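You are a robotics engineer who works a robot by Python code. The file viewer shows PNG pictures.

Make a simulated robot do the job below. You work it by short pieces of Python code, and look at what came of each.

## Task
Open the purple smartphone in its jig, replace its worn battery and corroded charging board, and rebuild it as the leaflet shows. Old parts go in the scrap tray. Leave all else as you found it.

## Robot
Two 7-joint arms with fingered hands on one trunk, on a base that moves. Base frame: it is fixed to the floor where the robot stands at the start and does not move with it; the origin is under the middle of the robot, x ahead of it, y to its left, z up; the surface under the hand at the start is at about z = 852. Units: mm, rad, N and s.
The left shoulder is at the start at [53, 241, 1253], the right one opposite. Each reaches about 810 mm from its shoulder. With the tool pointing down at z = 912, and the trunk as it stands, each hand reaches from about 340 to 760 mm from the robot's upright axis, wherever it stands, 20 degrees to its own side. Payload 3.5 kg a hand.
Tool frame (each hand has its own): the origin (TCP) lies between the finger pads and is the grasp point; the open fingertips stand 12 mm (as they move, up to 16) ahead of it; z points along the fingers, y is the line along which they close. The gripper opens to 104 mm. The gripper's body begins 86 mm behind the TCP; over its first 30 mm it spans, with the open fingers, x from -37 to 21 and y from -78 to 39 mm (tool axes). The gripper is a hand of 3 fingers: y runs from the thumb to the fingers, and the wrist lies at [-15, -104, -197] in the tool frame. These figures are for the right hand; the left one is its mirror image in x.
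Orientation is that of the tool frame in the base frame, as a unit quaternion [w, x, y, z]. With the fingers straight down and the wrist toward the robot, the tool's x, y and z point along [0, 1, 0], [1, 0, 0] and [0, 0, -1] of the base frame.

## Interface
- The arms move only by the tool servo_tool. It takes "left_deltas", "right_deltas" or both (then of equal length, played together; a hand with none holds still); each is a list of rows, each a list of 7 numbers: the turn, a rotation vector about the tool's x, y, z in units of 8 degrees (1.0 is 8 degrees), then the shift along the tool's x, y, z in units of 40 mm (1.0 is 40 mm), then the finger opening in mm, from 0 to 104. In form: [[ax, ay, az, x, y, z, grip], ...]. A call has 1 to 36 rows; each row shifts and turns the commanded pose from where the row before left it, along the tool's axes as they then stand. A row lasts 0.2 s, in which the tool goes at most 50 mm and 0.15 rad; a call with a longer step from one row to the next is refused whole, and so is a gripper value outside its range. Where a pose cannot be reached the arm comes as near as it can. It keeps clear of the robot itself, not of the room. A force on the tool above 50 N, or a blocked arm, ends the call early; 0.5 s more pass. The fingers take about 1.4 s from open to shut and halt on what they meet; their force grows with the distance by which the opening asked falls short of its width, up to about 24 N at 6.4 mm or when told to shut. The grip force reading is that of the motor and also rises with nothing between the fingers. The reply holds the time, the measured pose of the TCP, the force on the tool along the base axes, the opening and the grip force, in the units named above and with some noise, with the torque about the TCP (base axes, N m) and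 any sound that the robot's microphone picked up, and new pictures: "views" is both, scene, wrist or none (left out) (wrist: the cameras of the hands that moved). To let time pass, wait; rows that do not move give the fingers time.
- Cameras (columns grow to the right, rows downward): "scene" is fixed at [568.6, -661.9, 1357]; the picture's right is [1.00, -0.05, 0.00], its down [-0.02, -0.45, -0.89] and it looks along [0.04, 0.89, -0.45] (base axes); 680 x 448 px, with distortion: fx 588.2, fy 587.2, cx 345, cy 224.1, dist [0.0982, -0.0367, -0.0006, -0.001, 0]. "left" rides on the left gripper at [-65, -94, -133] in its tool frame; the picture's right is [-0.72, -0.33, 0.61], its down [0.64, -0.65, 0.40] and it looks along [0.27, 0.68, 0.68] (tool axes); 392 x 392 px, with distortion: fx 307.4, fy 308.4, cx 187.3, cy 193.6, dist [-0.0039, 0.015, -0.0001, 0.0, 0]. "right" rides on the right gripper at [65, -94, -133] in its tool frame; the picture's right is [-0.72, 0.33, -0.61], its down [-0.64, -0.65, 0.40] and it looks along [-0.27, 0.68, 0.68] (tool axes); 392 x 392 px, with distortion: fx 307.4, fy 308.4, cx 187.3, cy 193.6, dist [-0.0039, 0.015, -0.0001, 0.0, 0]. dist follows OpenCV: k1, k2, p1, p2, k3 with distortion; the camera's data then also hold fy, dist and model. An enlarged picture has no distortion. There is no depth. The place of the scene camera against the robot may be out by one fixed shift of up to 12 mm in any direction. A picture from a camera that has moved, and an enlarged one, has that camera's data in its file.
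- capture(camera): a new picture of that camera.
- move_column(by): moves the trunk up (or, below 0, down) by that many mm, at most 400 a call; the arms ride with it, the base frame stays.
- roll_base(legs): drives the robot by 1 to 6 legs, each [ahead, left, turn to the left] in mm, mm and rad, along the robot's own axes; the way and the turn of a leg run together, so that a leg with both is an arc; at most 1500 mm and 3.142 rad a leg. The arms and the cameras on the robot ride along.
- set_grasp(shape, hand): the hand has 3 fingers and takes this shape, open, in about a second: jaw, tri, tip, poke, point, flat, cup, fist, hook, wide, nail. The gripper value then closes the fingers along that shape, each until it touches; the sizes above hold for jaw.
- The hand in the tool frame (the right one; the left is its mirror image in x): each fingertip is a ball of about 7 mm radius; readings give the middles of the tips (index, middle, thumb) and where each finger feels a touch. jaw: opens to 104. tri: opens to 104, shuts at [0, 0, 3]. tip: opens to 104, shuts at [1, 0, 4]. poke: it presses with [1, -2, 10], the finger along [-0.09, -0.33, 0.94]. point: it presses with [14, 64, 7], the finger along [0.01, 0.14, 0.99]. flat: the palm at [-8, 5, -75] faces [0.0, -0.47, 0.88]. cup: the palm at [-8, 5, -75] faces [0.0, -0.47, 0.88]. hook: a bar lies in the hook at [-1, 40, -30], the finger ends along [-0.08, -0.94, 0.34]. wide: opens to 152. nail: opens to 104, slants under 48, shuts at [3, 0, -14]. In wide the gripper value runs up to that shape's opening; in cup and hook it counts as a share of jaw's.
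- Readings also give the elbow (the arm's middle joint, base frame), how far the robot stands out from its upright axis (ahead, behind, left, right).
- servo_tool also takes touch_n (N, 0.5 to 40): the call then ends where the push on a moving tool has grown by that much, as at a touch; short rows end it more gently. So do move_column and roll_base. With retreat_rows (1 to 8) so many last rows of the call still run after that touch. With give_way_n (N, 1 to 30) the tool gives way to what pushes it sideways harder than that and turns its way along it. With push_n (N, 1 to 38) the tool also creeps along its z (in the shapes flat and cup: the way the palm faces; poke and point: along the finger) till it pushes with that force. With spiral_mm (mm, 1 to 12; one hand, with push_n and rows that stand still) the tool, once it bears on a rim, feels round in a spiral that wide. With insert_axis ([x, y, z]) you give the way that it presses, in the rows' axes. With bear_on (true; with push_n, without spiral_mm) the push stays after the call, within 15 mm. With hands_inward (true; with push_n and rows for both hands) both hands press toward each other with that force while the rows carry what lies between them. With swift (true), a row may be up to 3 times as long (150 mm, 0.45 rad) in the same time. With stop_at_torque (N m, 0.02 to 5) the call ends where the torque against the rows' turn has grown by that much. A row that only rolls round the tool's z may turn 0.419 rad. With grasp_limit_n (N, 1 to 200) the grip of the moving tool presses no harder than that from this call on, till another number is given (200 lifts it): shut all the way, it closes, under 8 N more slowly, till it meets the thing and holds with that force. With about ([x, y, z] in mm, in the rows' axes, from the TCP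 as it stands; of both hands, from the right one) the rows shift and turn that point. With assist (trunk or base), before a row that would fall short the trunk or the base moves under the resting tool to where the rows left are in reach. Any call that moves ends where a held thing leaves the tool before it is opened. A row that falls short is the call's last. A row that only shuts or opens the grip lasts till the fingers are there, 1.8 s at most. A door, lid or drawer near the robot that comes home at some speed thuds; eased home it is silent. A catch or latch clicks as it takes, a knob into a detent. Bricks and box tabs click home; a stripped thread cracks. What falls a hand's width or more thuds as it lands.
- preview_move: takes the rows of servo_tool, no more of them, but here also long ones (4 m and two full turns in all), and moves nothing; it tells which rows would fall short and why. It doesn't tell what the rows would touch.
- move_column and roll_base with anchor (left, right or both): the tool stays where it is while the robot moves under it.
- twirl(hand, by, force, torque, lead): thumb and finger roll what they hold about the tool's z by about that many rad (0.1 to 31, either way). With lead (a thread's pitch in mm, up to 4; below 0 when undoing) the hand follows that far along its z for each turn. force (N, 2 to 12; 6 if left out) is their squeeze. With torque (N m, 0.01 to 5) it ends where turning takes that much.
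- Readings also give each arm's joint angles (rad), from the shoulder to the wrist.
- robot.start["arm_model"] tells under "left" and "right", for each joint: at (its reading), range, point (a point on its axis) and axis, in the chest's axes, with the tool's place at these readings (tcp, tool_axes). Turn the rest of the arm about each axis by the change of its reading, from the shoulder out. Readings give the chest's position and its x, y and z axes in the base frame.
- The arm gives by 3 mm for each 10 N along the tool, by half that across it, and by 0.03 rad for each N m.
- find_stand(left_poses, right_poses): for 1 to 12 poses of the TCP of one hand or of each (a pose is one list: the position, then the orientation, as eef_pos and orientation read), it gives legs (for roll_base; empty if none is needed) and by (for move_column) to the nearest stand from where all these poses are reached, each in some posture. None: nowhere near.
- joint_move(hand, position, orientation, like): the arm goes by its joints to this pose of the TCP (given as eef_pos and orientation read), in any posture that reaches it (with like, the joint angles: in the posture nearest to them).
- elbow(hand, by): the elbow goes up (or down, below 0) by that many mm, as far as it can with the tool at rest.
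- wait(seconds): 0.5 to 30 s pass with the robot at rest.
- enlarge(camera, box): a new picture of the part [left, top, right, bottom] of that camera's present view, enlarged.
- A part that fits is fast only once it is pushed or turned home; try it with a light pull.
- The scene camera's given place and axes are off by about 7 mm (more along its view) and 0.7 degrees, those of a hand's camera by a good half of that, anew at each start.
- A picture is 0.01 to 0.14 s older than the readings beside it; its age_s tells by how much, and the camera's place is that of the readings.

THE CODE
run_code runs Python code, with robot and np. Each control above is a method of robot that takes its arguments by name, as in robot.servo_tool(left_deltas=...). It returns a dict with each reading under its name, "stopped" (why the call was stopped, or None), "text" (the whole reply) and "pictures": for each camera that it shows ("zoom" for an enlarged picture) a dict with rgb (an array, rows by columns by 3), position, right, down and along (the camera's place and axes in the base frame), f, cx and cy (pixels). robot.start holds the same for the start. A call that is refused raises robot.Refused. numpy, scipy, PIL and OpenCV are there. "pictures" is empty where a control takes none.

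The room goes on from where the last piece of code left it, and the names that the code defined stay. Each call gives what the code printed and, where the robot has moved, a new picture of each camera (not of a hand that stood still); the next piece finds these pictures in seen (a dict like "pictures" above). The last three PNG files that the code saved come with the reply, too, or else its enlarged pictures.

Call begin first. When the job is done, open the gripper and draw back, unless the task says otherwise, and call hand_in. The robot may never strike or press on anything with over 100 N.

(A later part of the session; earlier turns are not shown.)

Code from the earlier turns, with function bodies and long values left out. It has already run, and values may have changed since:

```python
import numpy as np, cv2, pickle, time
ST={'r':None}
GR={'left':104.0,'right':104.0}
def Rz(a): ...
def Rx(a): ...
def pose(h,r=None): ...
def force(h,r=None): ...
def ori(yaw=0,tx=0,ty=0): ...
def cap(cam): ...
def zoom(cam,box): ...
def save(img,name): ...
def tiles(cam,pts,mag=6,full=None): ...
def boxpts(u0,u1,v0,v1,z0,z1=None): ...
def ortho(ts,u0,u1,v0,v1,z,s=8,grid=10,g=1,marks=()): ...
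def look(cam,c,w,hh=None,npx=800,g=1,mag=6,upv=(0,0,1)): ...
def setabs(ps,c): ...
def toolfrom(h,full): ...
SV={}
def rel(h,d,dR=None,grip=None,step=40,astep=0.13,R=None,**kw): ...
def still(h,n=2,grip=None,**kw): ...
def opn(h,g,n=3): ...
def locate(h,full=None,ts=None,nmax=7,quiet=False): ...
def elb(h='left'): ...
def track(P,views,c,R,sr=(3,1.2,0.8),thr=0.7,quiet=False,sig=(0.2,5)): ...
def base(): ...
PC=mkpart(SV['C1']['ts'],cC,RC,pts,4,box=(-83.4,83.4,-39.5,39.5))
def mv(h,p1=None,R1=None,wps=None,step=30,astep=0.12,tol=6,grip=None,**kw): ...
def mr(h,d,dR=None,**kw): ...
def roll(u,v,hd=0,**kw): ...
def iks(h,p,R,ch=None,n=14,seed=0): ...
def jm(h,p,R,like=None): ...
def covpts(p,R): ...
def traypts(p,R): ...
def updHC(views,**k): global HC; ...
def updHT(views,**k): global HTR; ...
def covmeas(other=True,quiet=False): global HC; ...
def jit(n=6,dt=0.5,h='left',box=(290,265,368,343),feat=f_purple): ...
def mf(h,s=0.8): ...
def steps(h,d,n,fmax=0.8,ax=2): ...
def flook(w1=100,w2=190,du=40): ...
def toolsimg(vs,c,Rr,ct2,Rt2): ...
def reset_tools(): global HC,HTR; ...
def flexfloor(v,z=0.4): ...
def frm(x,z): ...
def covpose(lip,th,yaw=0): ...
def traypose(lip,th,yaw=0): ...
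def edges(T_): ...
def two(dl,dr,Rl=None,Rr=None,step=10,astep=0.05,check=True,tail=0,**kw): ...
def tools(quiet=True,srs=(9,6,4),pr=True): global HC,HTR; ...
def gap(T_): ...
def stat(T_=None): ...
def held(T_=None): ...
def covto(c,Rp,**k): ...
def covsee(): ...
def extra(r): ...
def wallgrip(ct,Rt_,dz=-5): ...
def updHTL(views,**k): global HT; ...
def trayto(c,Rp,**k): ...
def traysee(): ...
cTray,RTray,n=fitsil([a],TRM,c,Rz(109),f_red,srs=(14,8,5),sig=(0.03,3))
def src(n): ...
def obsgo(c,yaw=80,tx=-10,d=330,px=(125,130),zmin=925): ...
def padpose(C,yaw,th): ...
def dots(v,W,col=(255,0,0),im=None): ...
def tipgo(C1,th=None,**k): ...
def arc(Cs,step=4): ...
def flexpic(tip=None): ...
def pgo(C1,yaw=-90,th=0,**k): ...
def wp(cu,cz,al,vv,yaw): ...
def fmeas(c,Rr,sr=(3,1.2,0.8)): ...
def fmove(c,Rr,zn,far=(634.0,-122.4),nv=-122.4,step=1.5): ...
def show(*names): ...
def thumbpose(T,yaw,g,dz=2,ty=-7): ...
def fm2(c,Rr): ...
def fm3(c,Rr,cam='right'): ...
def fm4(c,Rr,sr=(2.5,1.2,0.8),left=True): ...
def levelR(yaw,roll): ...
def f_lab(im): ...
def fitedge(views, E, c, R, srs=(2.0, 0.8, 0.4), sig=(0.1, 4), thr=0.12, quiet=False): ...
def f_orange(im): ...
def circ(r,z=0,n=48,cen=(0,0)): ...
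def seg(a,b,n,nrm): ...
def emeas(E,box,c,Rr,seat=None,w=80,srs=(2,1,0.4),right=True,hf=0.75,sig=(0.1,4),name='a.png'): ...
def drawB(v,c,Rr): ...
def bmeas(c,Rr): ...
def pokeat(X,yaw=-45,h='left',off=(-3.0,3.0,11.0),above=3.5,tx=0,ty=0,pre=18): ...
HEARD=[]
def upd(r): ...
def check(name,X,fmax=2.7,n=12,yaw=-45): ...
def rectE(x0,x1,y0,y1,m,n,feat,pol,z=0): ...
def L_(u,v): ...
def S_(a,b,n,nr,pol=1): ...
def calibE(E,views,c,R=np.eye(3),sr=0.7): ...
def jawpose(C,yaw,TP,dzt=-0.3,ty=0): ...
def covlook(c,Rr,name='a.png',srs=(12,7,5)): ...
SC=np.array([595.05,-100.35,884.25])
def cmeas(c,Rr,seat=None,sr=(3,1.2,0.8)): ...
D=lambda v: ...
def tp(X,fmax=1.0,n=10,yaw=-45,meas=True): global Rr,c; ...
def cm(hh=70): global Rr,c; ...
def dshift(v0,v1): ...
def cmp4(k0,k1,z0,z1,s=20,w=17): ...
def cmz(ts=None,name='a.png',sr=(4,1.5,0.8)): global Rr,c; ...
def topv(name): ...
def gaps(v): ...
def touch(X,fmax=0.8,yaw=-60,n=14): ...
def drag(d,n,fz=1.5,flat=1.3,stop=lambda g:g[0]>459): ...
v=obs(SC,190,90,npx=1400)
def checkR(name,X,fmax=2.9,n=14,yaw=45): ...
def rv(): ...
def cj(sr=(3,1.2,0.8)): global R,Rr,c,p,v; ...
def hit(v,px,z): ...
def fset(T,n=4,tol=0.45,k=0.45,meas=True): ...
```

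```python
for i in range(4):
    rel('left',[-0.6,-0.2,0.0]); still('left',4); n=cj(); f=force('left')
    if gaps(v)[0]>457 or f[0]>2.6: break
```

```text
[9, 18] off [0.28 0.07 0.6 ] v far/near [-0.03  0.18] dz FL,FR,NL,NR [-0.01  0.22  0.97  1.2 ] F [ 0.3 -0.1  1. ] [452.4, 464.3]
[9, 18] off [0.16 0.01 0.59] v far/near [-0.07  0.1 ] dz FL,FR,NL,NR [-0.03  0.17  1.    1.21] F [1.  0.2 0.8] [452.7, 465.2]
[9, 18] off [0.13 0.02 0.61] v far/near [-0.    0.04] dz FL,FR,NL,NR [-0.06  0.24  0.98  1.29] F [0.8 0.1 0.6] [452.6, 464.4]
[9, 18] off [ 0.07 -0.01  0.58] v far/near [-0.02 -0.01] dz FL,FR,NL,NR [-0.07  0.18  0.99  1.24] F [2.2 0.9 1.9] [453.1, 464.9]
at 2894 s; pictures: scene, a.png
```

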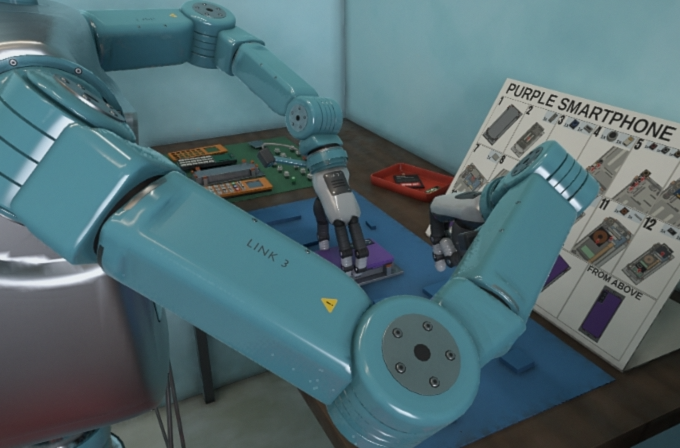

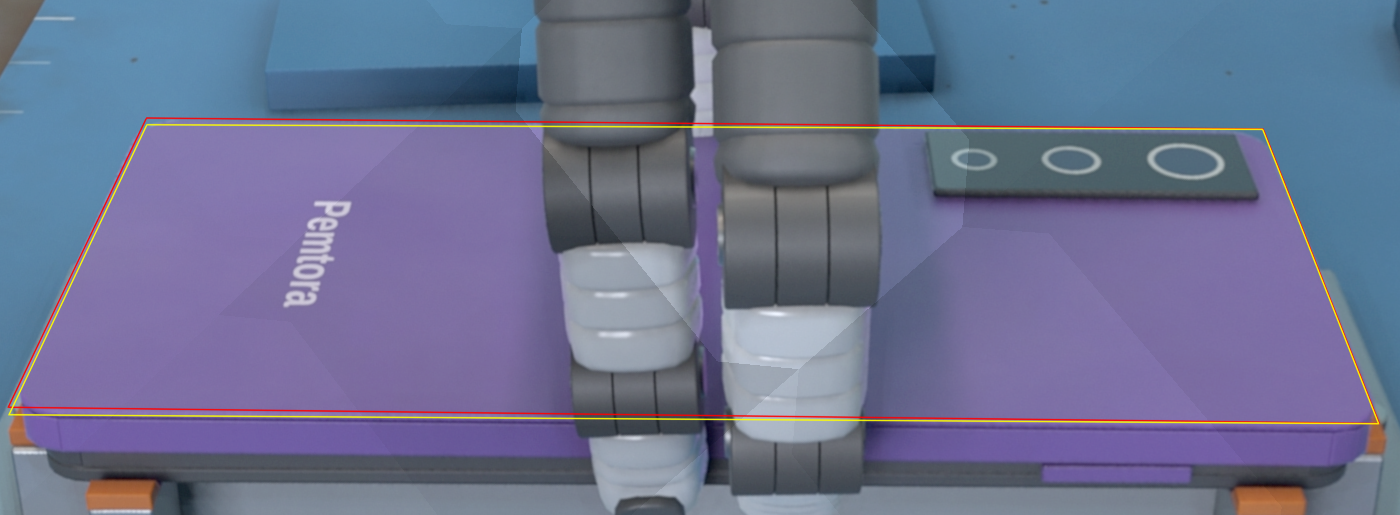

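```python
rel('left',[0.2,-0.4,0.7],Rz(0.5),astep=0.01); still('left',4); n=cj()
fset([1.3,1.6,0.2],n=2)
for i in range(3):
    if gaps(v)[0]>458 or force('left')[2]>1.3: break
    rel('left',[0,0,-0.5]); still('left',4); n=cj()
```

```text
[9, 18] off [ 0.06 -0.04  0.54] v far/near [-0.07 -0.01] dz FL,FR,NL,NR [-0.09  0.16  0.93  1.18] F [1.8 1.9 1.2] [453.6, 465.4]
[9, 18] off [0.11 0.07 0.68] v far/near [0.13 0.01] dz FL,FR,NL,NR [-0.16  0.22  1.14  1.52] F [ 0.8  0.9 -0.6] [451.3, 463.9]
[9, 18] off [ 0.15 -0.05  0.59] v far/near [-0.16  0.07] dz FL,FR,NL,NR [-0.03  0.27  0.91  1.21] F [0.6 0.4 0.9] [452.9, 465.0]
[9, 18] off [ 0.14 -0.13  0.62] v far/near [-0.28  0.03] dz FL,FR,NL,NR [0.02 0.19 1.04 1.22] F [0.4 0.3 0.9] [453.1, 465.6]
[9, 18] off [ 0.16 -0.09  0.57] v far/near [-0.17 -0.01] dz FL,FR,NL,NR [-0.07  0.08  1.06  1.21] F [0.5 1.1 2. ] [453.3, 465.6]
at 2903 s; pictures: scene, a.png
```

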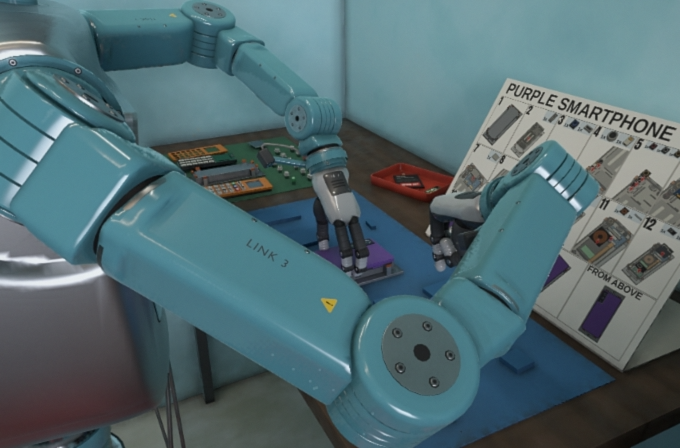

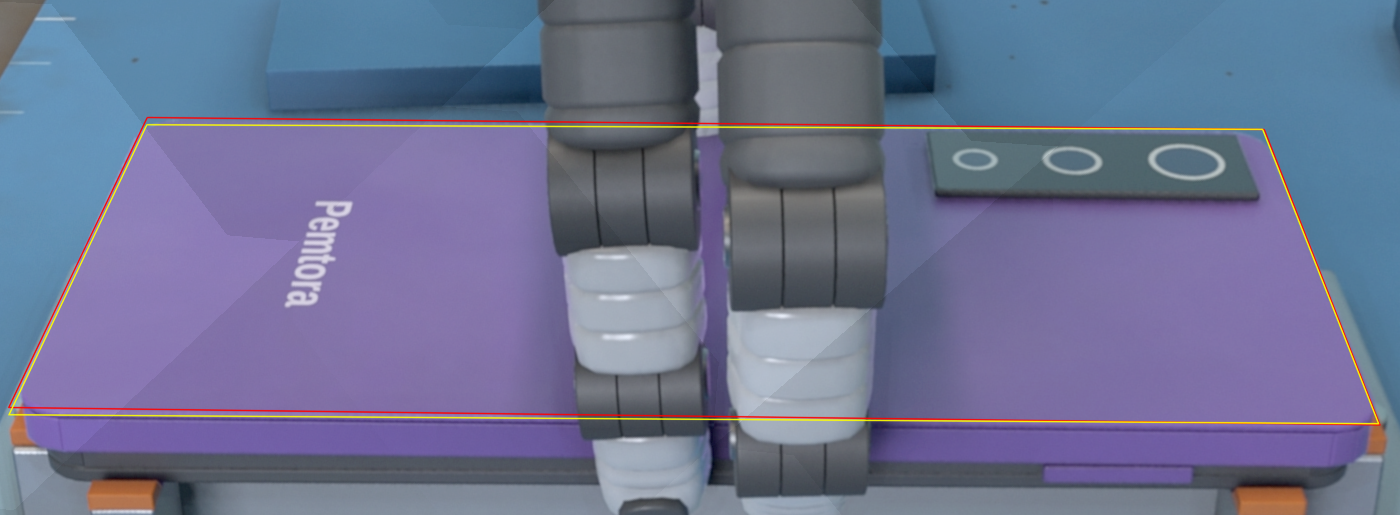

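```python
nh=len(HEARD)
for i in range(8):
    f=force('left')
    d=np.array([-0.7 if f[0]<4.0 else 0, np.clip((f[1]-0.8)*0.3,-0.4,0.4), np.clip((f[2]-1.2)*0.4,-0.4,0.6)])
    rel('left',d); still('left',4); n=cj(); f=force('left')
    if gaps(v)[0]>457 or f[0]>4.2 or len(HEARD)>nh: break
```

```text
[9, 18] off [ 0.08 -0.12  0.56] v far/near [-0.2  -0.03] dz FL,FR,NL,NR [-0.04  0.07  1.04  1.15] F [1.1 2.2 1.1] [453.9, 466.2]
[9, 18] off [0.06 0.12 0.62] v far/near [0.15 0.08] dz FL,FR,NL,NR [-0.07  0.06  1.18  1.32] F [2.  0.2 0.5] [452.2, 464.6]
[9, 18] off [0.03 0.01 0.62] v far/near [-0.02  0.05] dz FL,FR,NL,NR [-0.03  0.13  1.12  1.27] F [3.  0.7 2.2] [452.8, 465.1]
[9, 18] off [0.01 0.09 0.61] v far/near [0.06 0.13] dz FL,FR,NL,NR [0.   0.05 1.16 1.21] F [3.1 1.  0.8] [452.8, 465.3]
[9, 18] off [-0.03  0.3   0.65] v far/near [0.34 0.25] dz FL,FR,NL,NR [-0.06  0.03  1.26  1.36] F [ 4.6 -0.1 -0. ] [451.2, 464.5]
at 2910 s; pictures: scene, a.png
```

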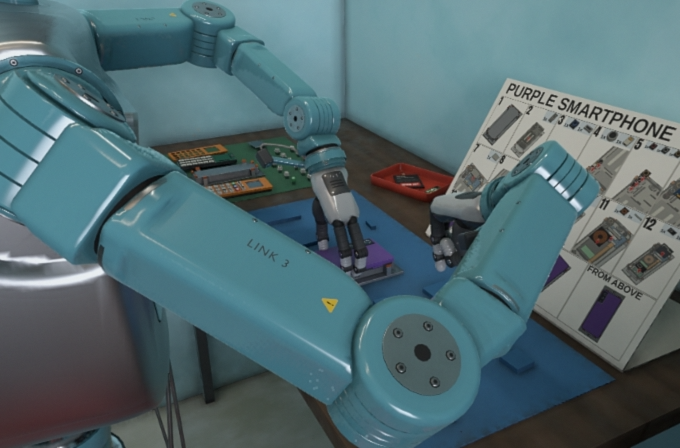

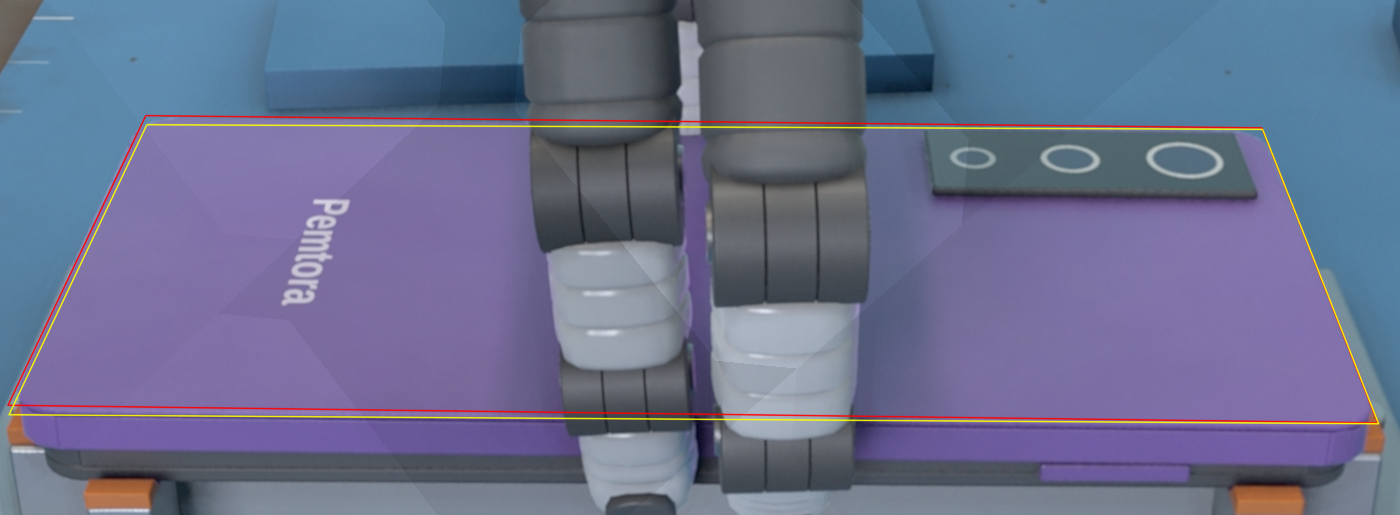

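```python
nh=len(HEARD)
rel('left',[1.3,0,0],step=0.7); still('left',3); rel('left',[0,0,0],Rx(-1.0),astep=0.01); still('left',4); n=cj()
def hunt(Ts,dR=None):
    for T in Ts:
        f=force('left',still('left',3)); d=np.clip((f-np.array(T))*[0.5,0.35,0.35],[-0.9,-0.7,-0.45],[0.9,0.7,0.7])
        rel('left',d,dR,astep=0.01); still('left',4); n=cj(); g=gaps(v)
        if (g[0]>457 and g[2]>462) or len(HEARD)>nh: return True
done=hunt([(2,0.6,1.2),(2,1.2,1.4),(2,1.8,1.5),(2,1.8,1.6)])
```

```text
[9, 18] off [-0.01  0.28  0.44] v far/near [0.44 0.13] dz FL,FR,NL,NR [-0.44  0.64  0.25  1.33] F [4.1 1.1 0.6] [451.6, 460.2]
[9, 18] off [-0.    0.23  0.46] v far/near [0.24 0.22] dz FL,FR,NL,NR [-0.4   0.83  0.1   1.32] F [3.  0.6 0.5] [451.1, 459.7]
[9, 18] off [0.09 0.1  0.45] v far/near [-0.07  0.26] dz FL,FR,NL,NR [-0.33  0.98 -0.08  1.23] F [1.5 0.4 1.6] [451.4, 460.2]
[9, 18] off [0.06 0.09 0.4 ] v far/near [0.08 0.1 ] dz FL,FR,NL,NR [-0.44  0.83 -0.04  1.23] F [2.2 2.1 0.9] [452.3, 460.6]
[9, 18] off [ 0.12 -0.02  0.4 ] v far/near [-0.22  0.17] dz FL,FR,NL,NR [-0.34  0.93 -0.13  1.14] F [1.6 2.5 2.8] [452.6, 461.1]
at 2920 s; pictures: scene, a.png
```

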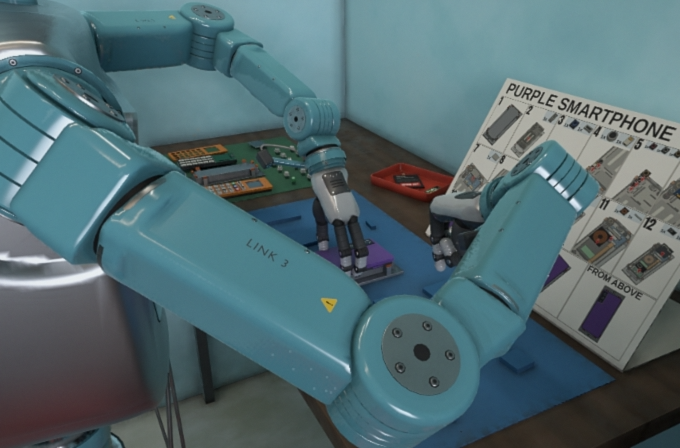

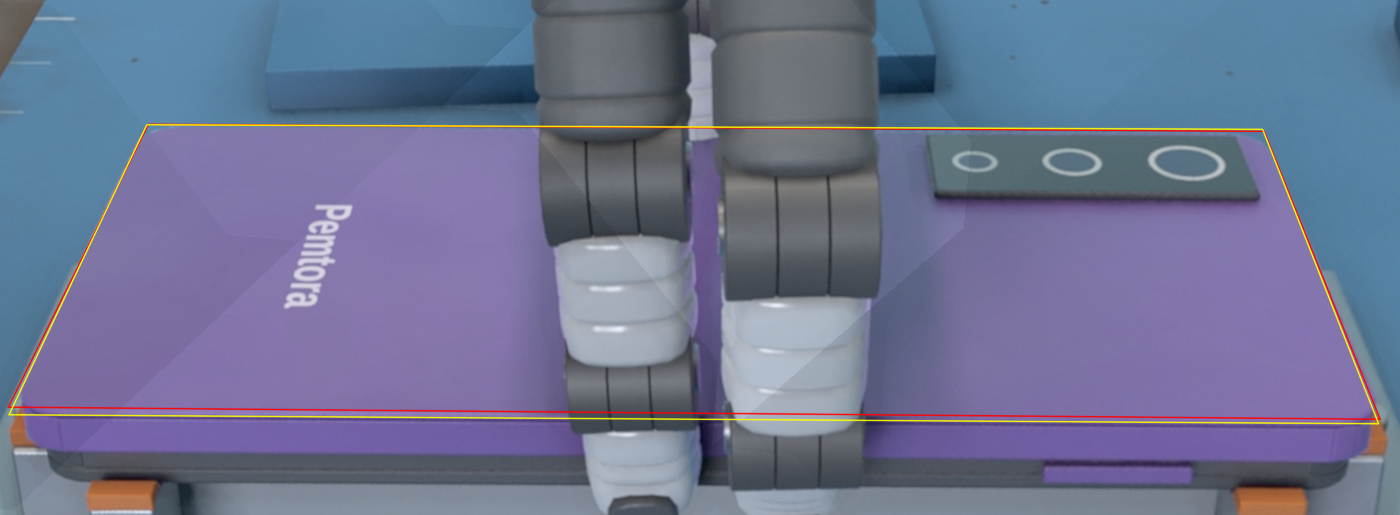

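```python
rel('left',[0.2,0.6,0.6]); still('left',3); rel('left',[0,0,0],Rx(1.0),astep=0.01); still('left',3)
fset([1.2,0.5,1.0],n=4,tol=0.6,k=0.4)
nh=len(HEARD); rel('left',[0,0,-4.2],step=10); r=still('left',3); n=cj(); print(HEARD[nh:],r.get('left_touch'))
```

```text
[9, 18] off [ 0.05 -0.05  0.59] v far/near [-0.15  0.04] dz FL,FR,NL,NR [-0.07  0.48  0.7   1.25] F [1.2 0.6 0.2] [452.5, 463.4]
  !! 2926.7 heard: snap
[9, 18] off [ 0.17 -0.21  0.23] v far/near [-0.42 -0.01] dz FL,FR,NL,NR [0.36 0.19 0.27 0.1 ] F [0.7 1.3 5.4] [459.7, 466.5]
[(2926.7, 'heard: snap')] [[-5.1, 38.0, 4.0], [10.7, 38.3, 3.0], [-0.6, -42.6, 2.5]]
at 2928 s; pictures: scene, a.png
```

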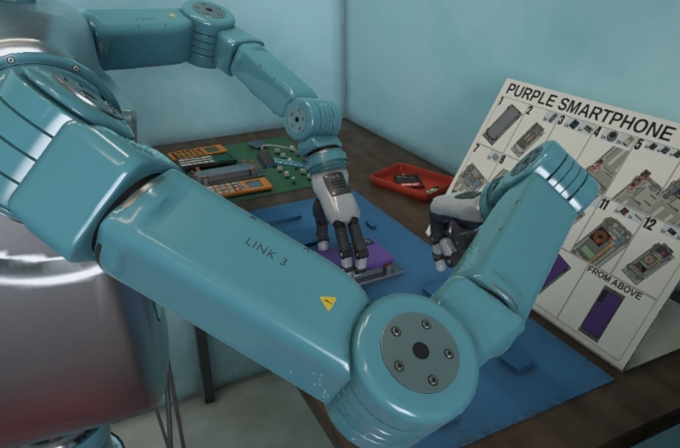

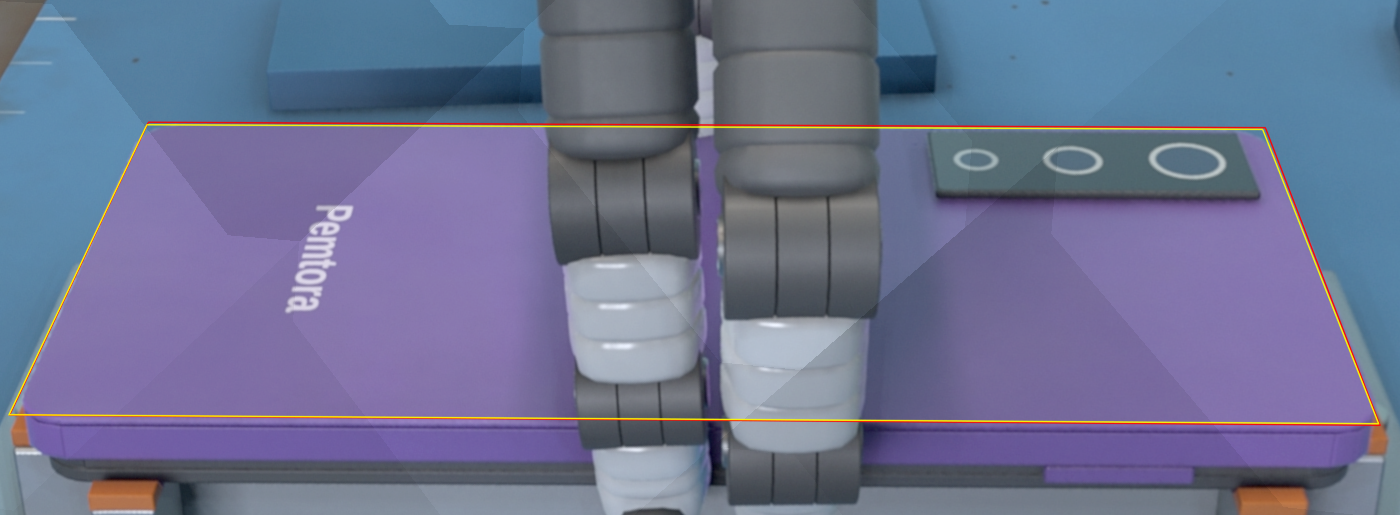

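```python
nh=len(HEARD)
fset([0,0,1.8],n=5,tol=0.6,k=0.4)
for lim in (6,4,2.5,1.5):
    r=still('left',4,grasp_limit_n=lim); print(lim,force('left'),r['left_finger_gap'],r.get('left_touch'))
r=still('left',4,grip=84,grasp_limit_n=1.5); GR['left']=84; print(force('left'),r['left_finger_gap'],r.get('left_touch'))
r=still('left',4,grip=94,grasp_limit_n=1.5); GR['left']=94; print(force('left'),r['left_finger_gap'],r.get('left_touch'))
n=cj(); print(HEARD[nh:])
```

```text
[9, 18] off [ 0.1  -0.09  0.21] v far/near [-0.2   0.03] dz FL,FR,NL,NR [0.29 0.12 0.3  0.13] F [-0.1  0.4  0.8] [459.1, 466.2]
6 [0.21 0.09 1.17] 73.7 [[-5.6, 37.6, 4.1], [10.7, 39.0, 3.5], [-1.6, -40.9, 3.0]]
4 [-0.01 -0.54  1.56] 77.2 [[-6.0, 38.0, 3.5], [10.4, 38.4, 3.3], [0.4, -40.9, 3.5]]
2.5 [ 0.23 -0.26  1.37] 75.1 [[-6.7, 37.8, 4.3], [10.5, 38.8, 3.6], [-0.1, -40.7, 2.6]]
1.5 [-0.02 -0.29  0.92] 74.0 [[-6.1, 38.0, 3.9], [12.6, 39.3, 3.4], [0.3, -40.8, 2.9]]
[-0.15 -0.06  0.39] 84.7 None
[ 0.01  0.1  -0.35] 94.4 None
[9, 18] off [ 0.08 -0.07  0.25] v far/near [-0.18  0.03] dz FL,FR,NL,NR [0.32 0.21 0.29 0.17] F [ 0.   0.1 -0.4] [459.0, 466.0]
[]
at 2941 s; pictures: scene, left, a.png
```

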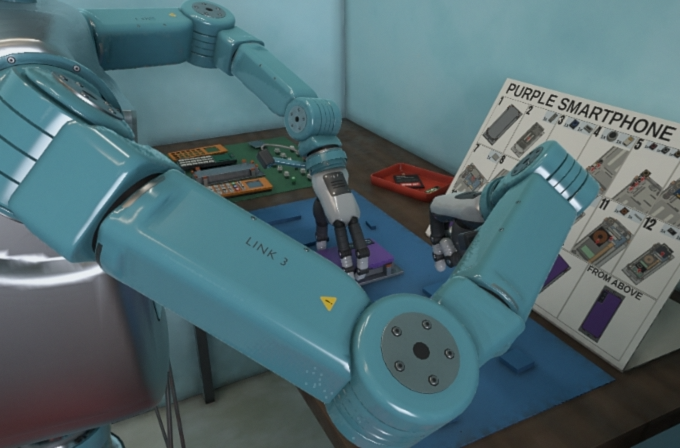

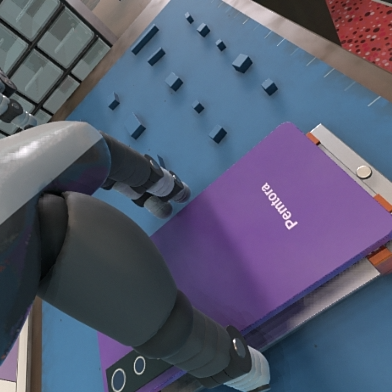

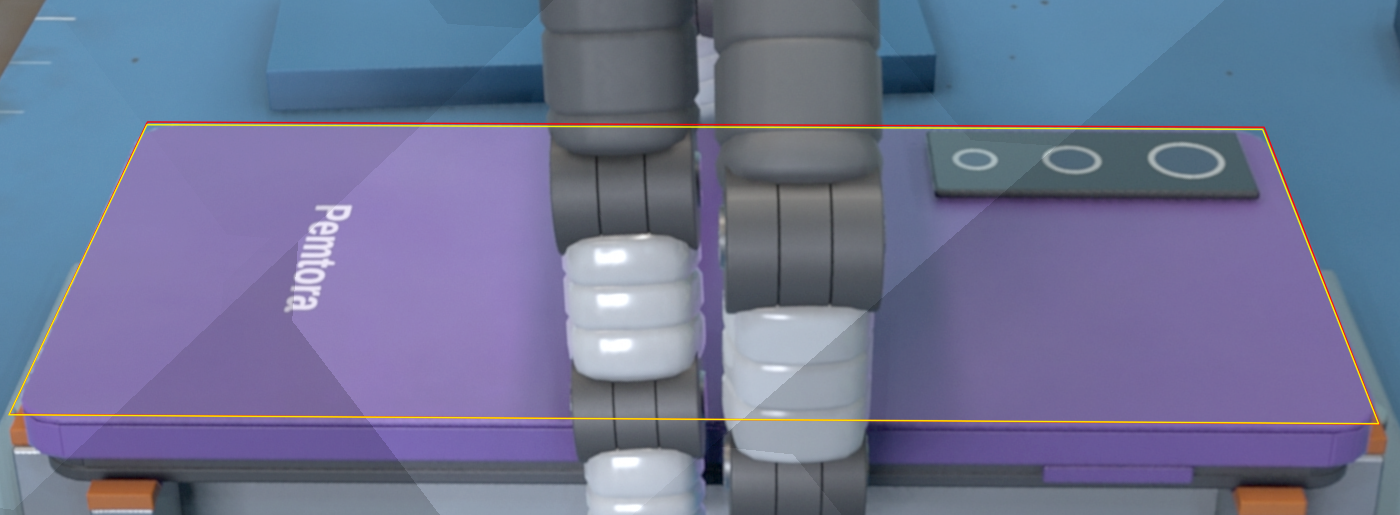

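```python
rel('left',[0,0,14],step=3.5); rel('left',[0,0,30],step=10); r=still('left',2,grasp_limit_n=200); print(force('left'))
p1,R1=toolfrom('left',SV['P1']['full']); mv('left',p1+[0,22,0],R1,step=20); upd(robot.wait(seconds=0.5))
full=cap('left'); ts=tiles('left',boxpts(503,687,-147,-54,872,885),6,full); locate('left',full,quiet=True); setabs(ts,full); SV['Z4']=dict(full=full,ts=ts); print(full['position'])
v=rv(); print(gaps(v))
print('lens pts z',np.unique(np.round(np.array(PC['pts'])[:,2],2)))
PL=dict(PC); k=[i for i,q in enumerate(PC['pts']) if q[0]>0]; PL['pts']=[PC['pts'][i] for i in k]; PL['tpl']=[PC['tpl'][i] for i in k]
a0=track(PL,[SV['L1']['ts'],SV['R1']['ts']],SC,np.eye(3),sig=(0.01,2)); a1=track(PL,[ts,v['ts']],SC,np.eye(3),sig=(0.01,2))
q=np.mean(PL['pts'],0); print('lens centre start',a0[0]+a0[1]@q,'now',a1[0]+a1[1]@q)
save(np.hstack([ortho(SV['L1']['ts'],615,685,-110,-50,884.3,s=10,grid=10,g=0.7),ortho(ts,615,685,-110,-50,884.3,s=10,grid=10,g=0.7)]),'a.png')
save(ortho(ts,503,687,-147,-54,884.0,s=6,grid=10,g=0.7),'b.png'); save(v['rgb'],'c.png'); print(HEARD[-3:])
```

```text
[-0.45 -0.41 -0.07]
[ 561.59  -37.63 1129.44]
[457.0, 459.8, 463.9]
lens pts z [0.   1.35]
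track n [13, 3] c [ 595.19 -100.25  884.21] rot [ 0.16 -0.3   0.14] res 0.064 sd [0.4  0.19 0.1 ] [0.05 0.1  0.28]
track n [12, 9] c [ 595.47 -100.    884.38] rot [ 0.36  0.04 -0.08] res 0.25 sd [0.28 0.08 0.05] [0.03 0.06 0.16]
lens centre start [654.66 -73.57 885.95] now [655.06 -73.55 885.85]
[(2767.0, 'heard: snap'), (2787.8, 'heard: pop'), (2926.7, 'heard: snap')]
at 2947 s; pictures: scene, left, a.png, b.png, c.png
```

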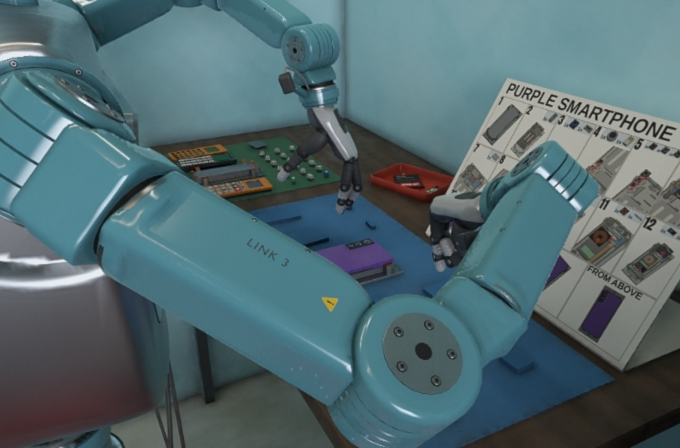

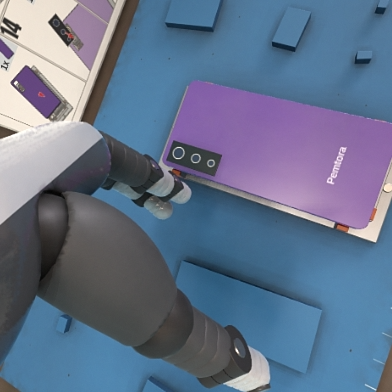

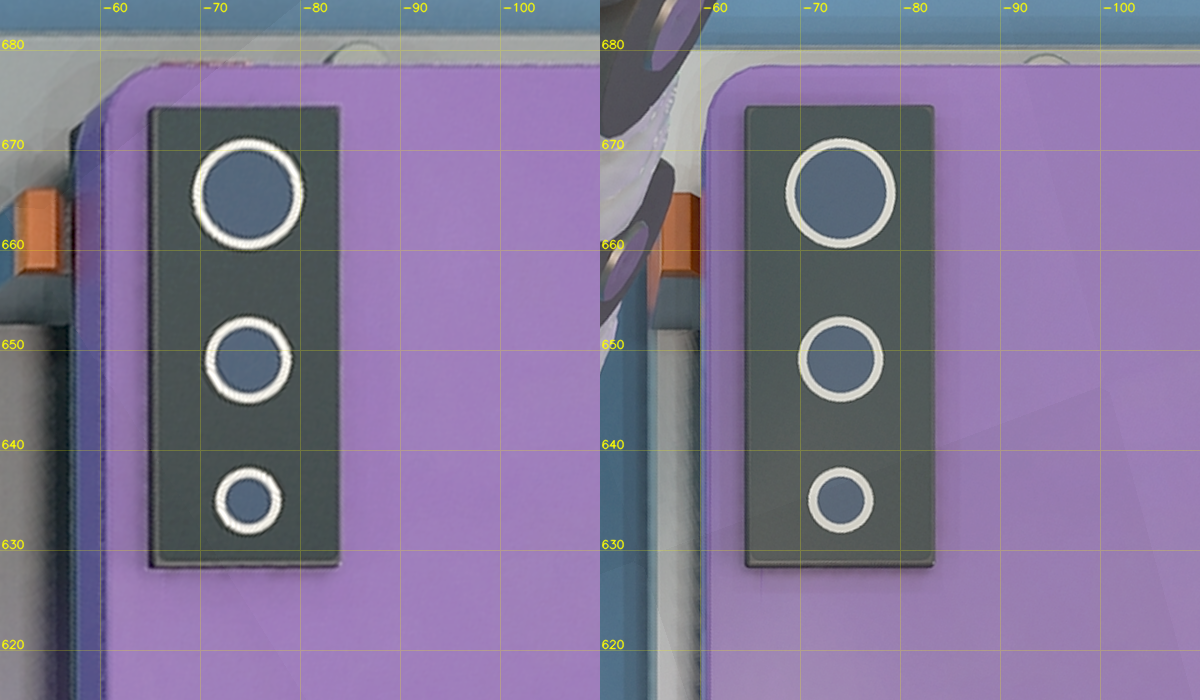

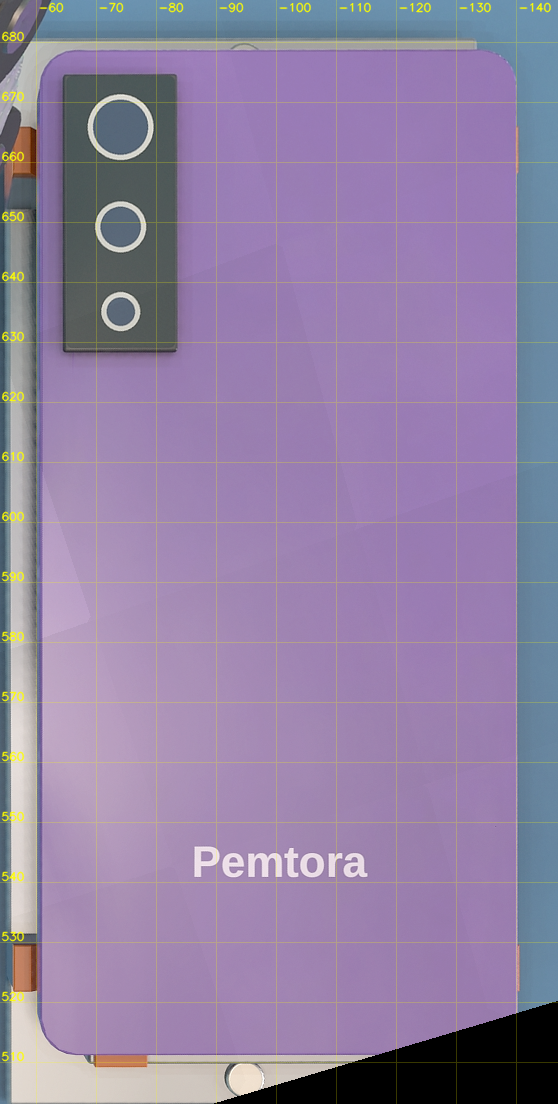

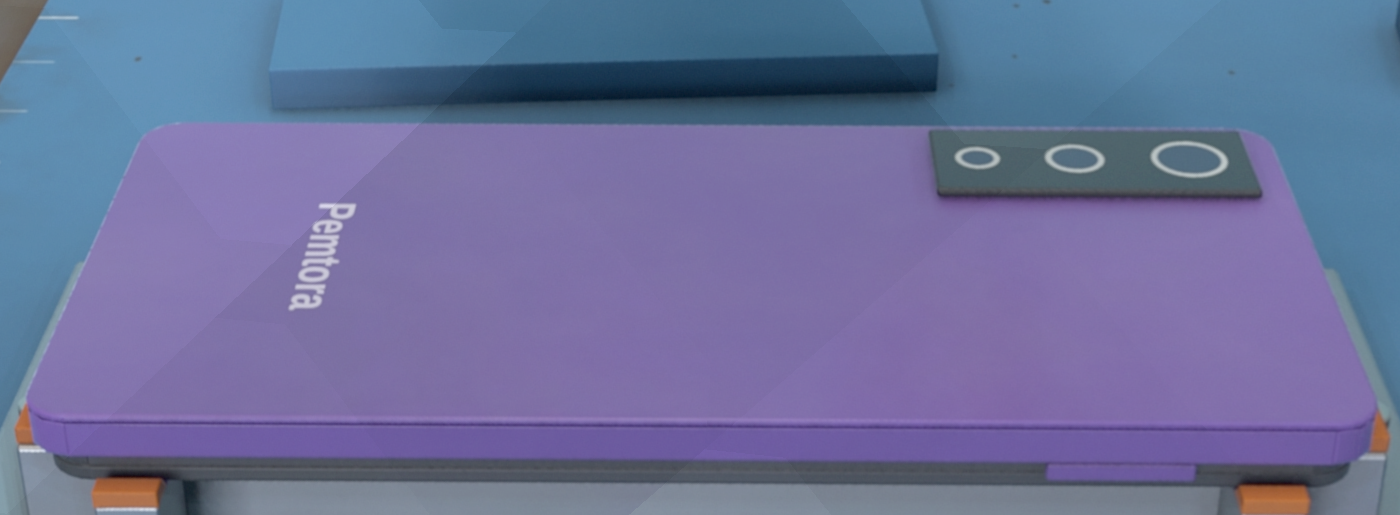

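```python
mr('right',[-90,-60,70],step=25); elb('right')
z=zoom('scene',[420,70,680,372]); save(cv2.resize(z['rgb'],None,fx=2,fy=2,interpolation=cv2.INTER_CUBIC) if z['rgb'].shape[1]<700 else z['rgb'],'a.png')
z=zoom('scene',[365,150,465,216]); save(z['rgb'],'b.png')
print(cTray, pose('left')[0], pose('right')[0]); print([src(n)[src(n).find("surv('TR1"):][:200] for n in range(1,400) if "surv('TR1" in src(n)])
```

```text
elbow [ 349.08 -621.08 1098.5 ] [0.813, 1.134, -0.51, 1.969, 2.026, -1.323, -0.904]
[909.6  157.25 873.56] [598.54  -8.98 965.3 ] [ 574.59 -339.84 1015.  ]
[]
at 2948 s; pictures: scene, right, a.png, b.png
```

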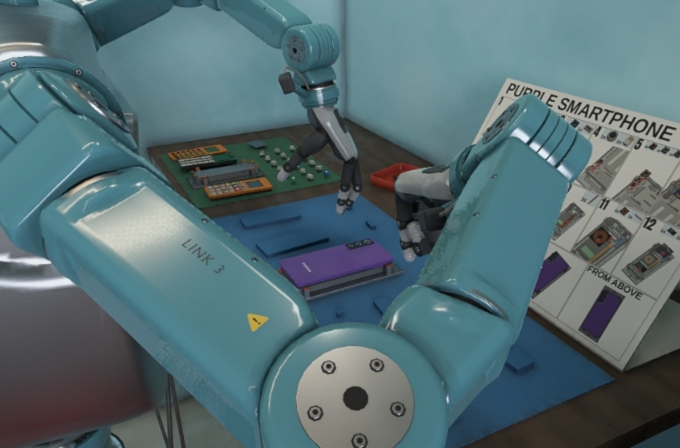

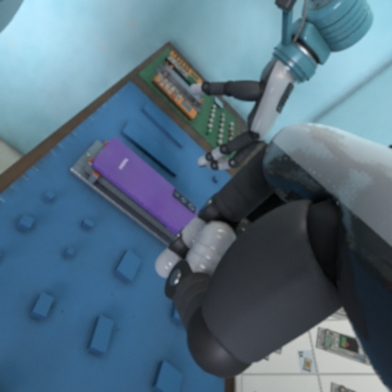

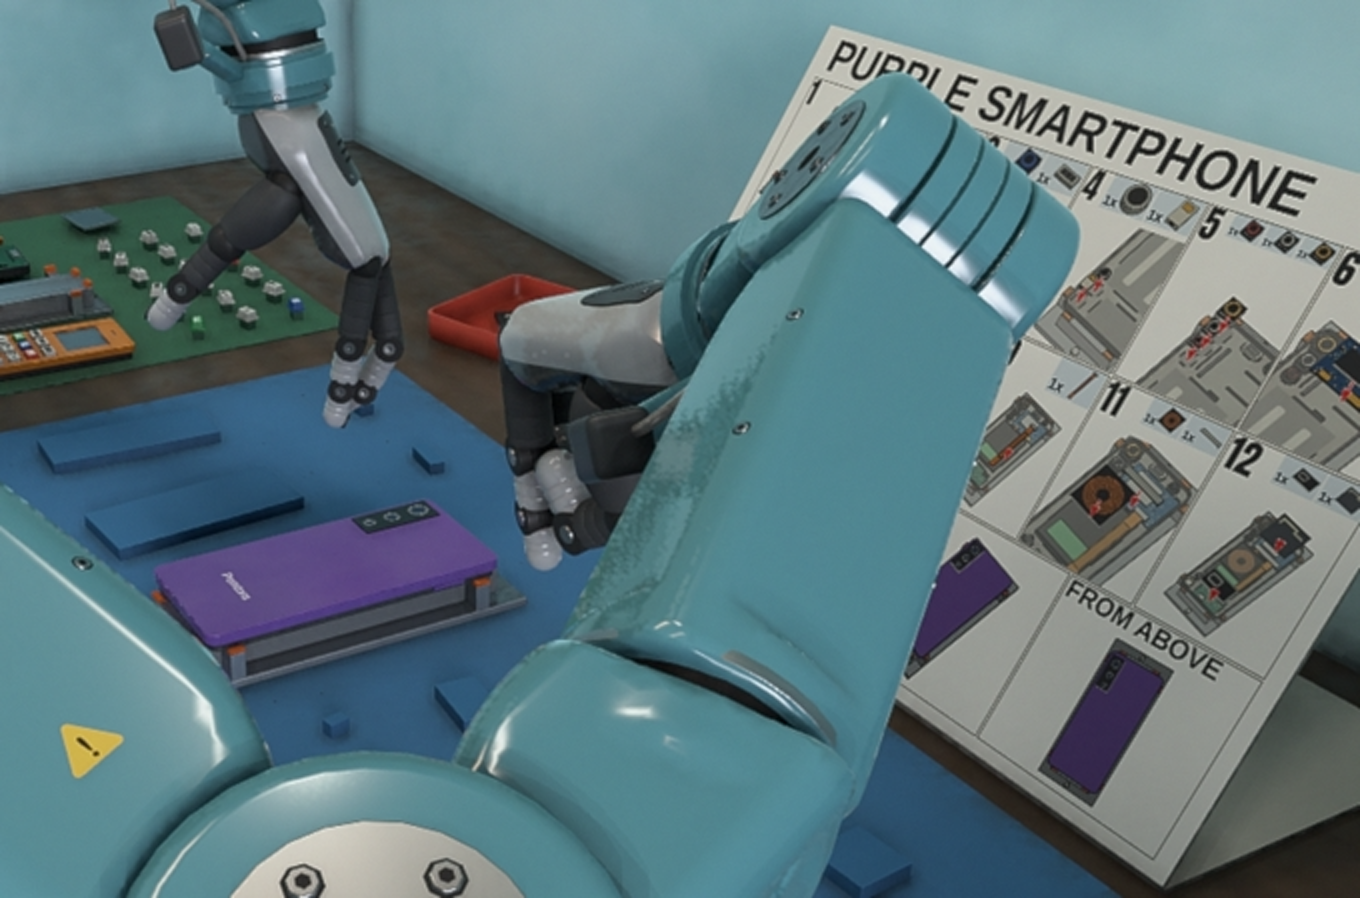

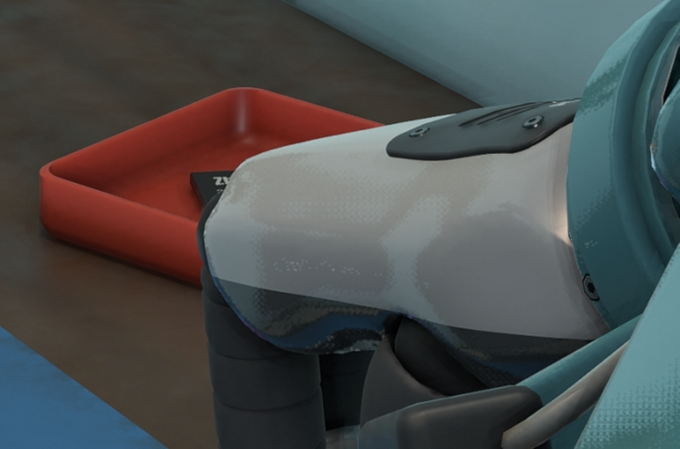

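```python
mv('left',[560,60,1030],ori(-35,10,0),step=25); elb()
upd(robot.set_grasp(shape='jaw',hand='right')); GR['right']=104
opn('left',104); GR['left']=104
show('roll'); show('base'); print(pose('left')[0],pose('right')[0]); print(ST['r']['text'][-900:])
save(cap('scene')['rgb'],'a.png')
```

```text
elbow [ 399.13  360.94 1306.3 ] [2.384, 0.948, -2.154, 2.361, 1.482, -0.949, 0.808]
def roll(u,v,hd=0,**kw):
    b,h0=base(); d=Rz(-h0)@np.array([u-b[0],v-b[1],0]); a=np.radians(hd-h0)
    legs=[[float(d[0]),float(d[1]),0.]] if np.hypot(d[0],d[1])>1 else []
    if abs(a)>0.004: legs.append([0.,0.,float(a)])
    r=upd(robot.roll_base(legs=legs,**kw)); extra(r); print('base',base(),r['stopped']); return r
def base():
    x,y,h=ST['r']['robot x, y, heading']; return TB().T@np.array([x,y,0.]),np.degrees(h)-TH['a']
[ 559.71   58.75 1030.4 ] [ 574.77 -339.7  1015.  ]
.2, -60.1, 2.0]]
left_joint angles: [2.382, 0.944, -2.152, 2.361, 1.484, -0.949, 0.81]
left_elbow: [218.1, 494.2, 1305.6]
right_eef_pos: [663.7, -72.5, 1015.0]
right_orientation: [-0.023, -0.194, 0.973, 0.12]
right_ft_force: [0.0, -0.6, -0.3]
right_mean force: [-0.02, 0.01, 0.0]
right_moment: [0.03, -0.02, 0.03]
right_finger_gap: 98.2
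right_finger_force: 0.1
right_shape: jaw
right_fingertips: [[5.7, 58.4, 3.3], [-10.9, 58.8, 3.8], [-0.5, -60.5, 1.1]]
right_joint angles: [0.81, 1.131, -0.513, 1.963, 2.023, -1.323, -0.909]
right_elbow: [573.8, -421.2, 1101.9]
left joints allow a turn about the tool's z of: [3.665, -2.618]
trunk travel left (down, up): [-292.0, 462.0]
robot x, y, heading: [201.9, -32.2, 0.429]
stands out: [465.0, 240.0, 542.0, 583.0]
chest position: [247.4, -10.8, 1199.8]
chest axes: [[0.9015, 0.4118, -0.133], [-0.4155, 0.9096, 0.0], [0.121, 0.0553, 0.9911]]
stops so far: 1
at 2956 s; pictures: scene, right, left, a.png
```

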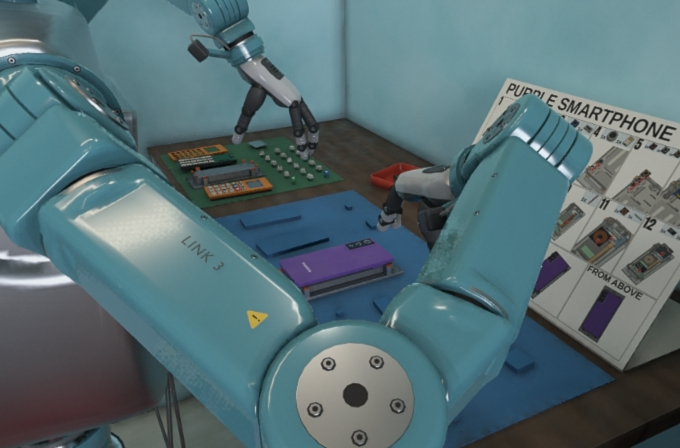

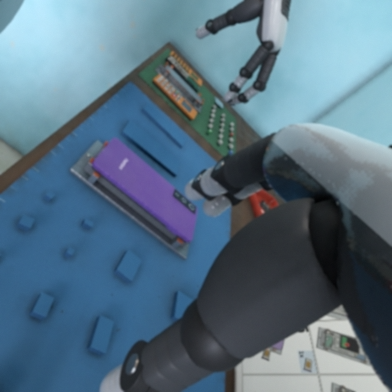

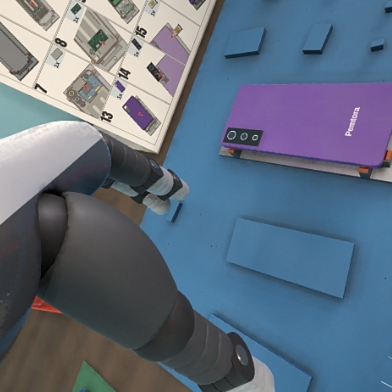

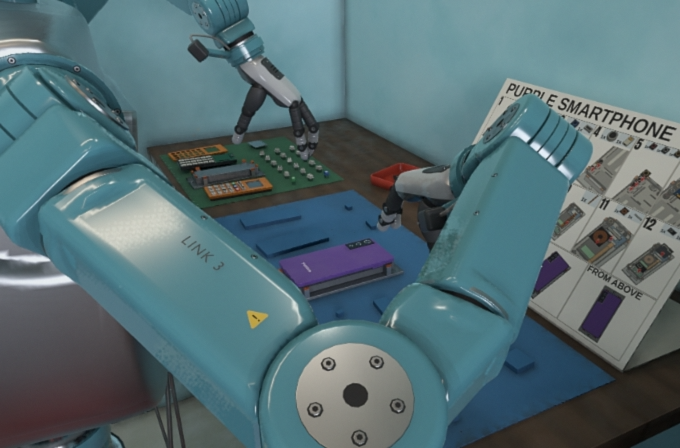

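```python
z=zoom('left',[90,0,220,130]); im=cv2.resize(np.rot90(z['rgb'],-1).copy(),None,fx=2,fy=2,interpolation=cv2.INTER_CUBIC); save(im,'a.png')
b,h0=base(); roll(b[0]-200,b[1],h0); upd(robot.wait(seconds=1))
z=zoom('scene',[362,148,468,218]); save(z['rgb'],'b.png')
z=zoom('scene',[130,70,680,432]); save(z['rgb'],'c.png'); print(HEARD[-3:],pose('left')[0],pose('right')[0])
```

```text
base (array([ -27.71, -112.15,    0.  ]), np.float64(0.058002072573067665)) None
[(2767.0, 'heard: snap'), (2787.8, 'heard: pop'), (2926.7, 'heard: snap')] [ 358.22   57.85 1029.3 ] [ 374.47 -339.17 1015.6 ]
at 2963 s; pictures: scene, right, left, a.png, b.png, c.png
```

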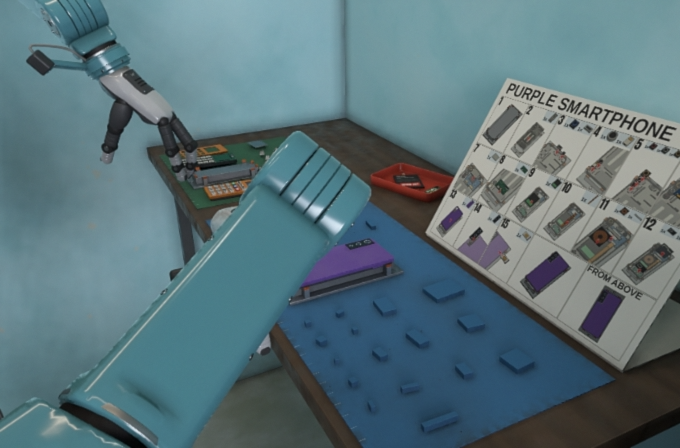

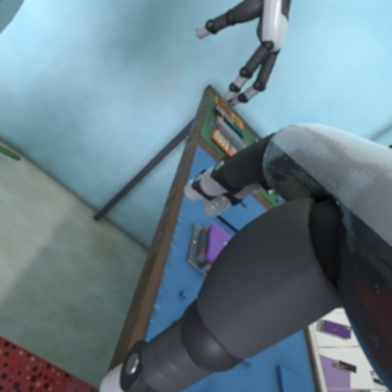

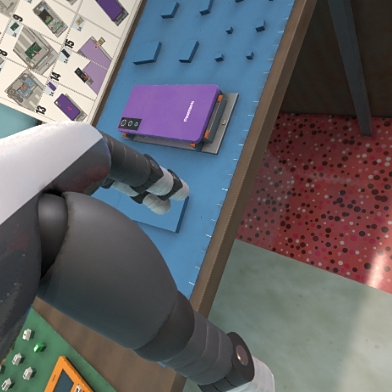

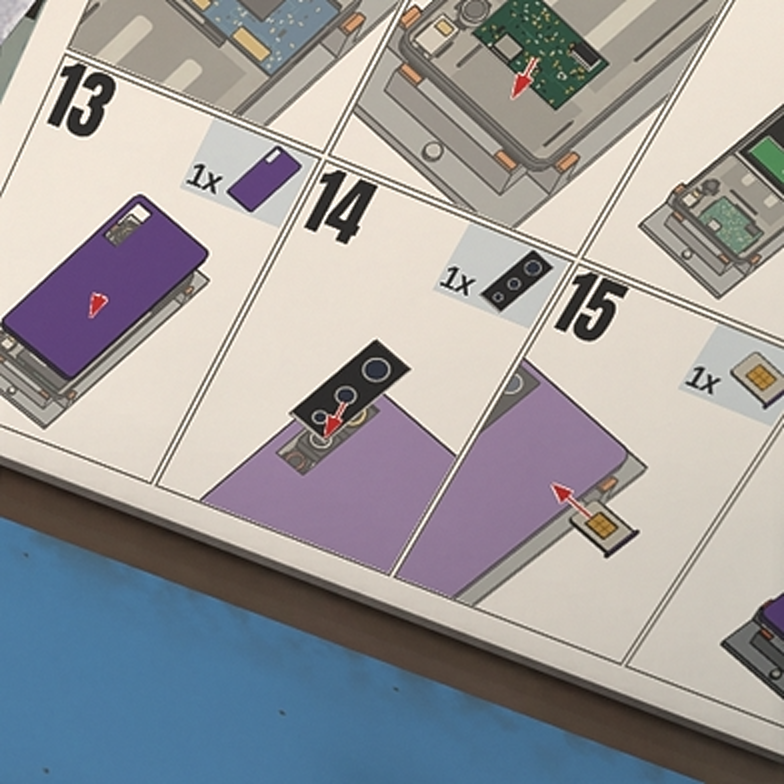

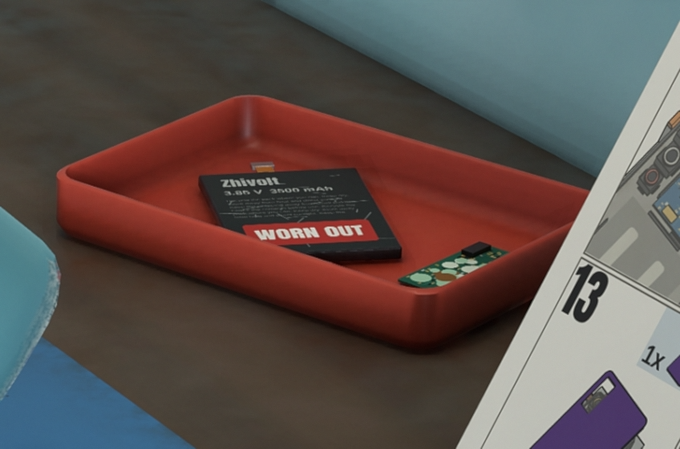

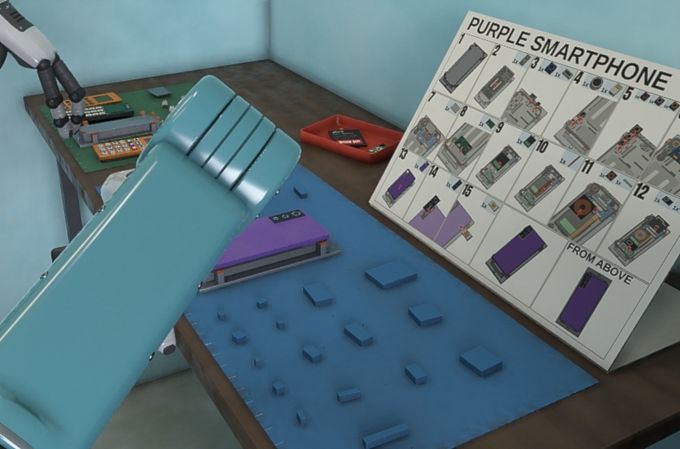

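```python
s0=robot.start['pictures']['scene']['rgb']; s1=cap('scene')['rgb']
save(np.vstack([cv2.resize(np.ascontiguousarray(s[70:440,130:680]),None,fx=2,fy=2,interpolation=cv2.INTER_CUBIC) for s in (s0,s1)]),'a.png')
x=look('left',[595,-100,880],220,130,1000,0.8); save(x['rgb'],'b.png')
r=upd(robot.wait(seconds=3)); print(HEARD[-2:], r['left_finger_gap'], r['right_finger_gap'])
```

```text
[(2787.8, 'heard: pop'), (2926.7, 'heard: snap')] 97.8 98.2
at 2972 s; pictures: scene, a.png, b.png
```

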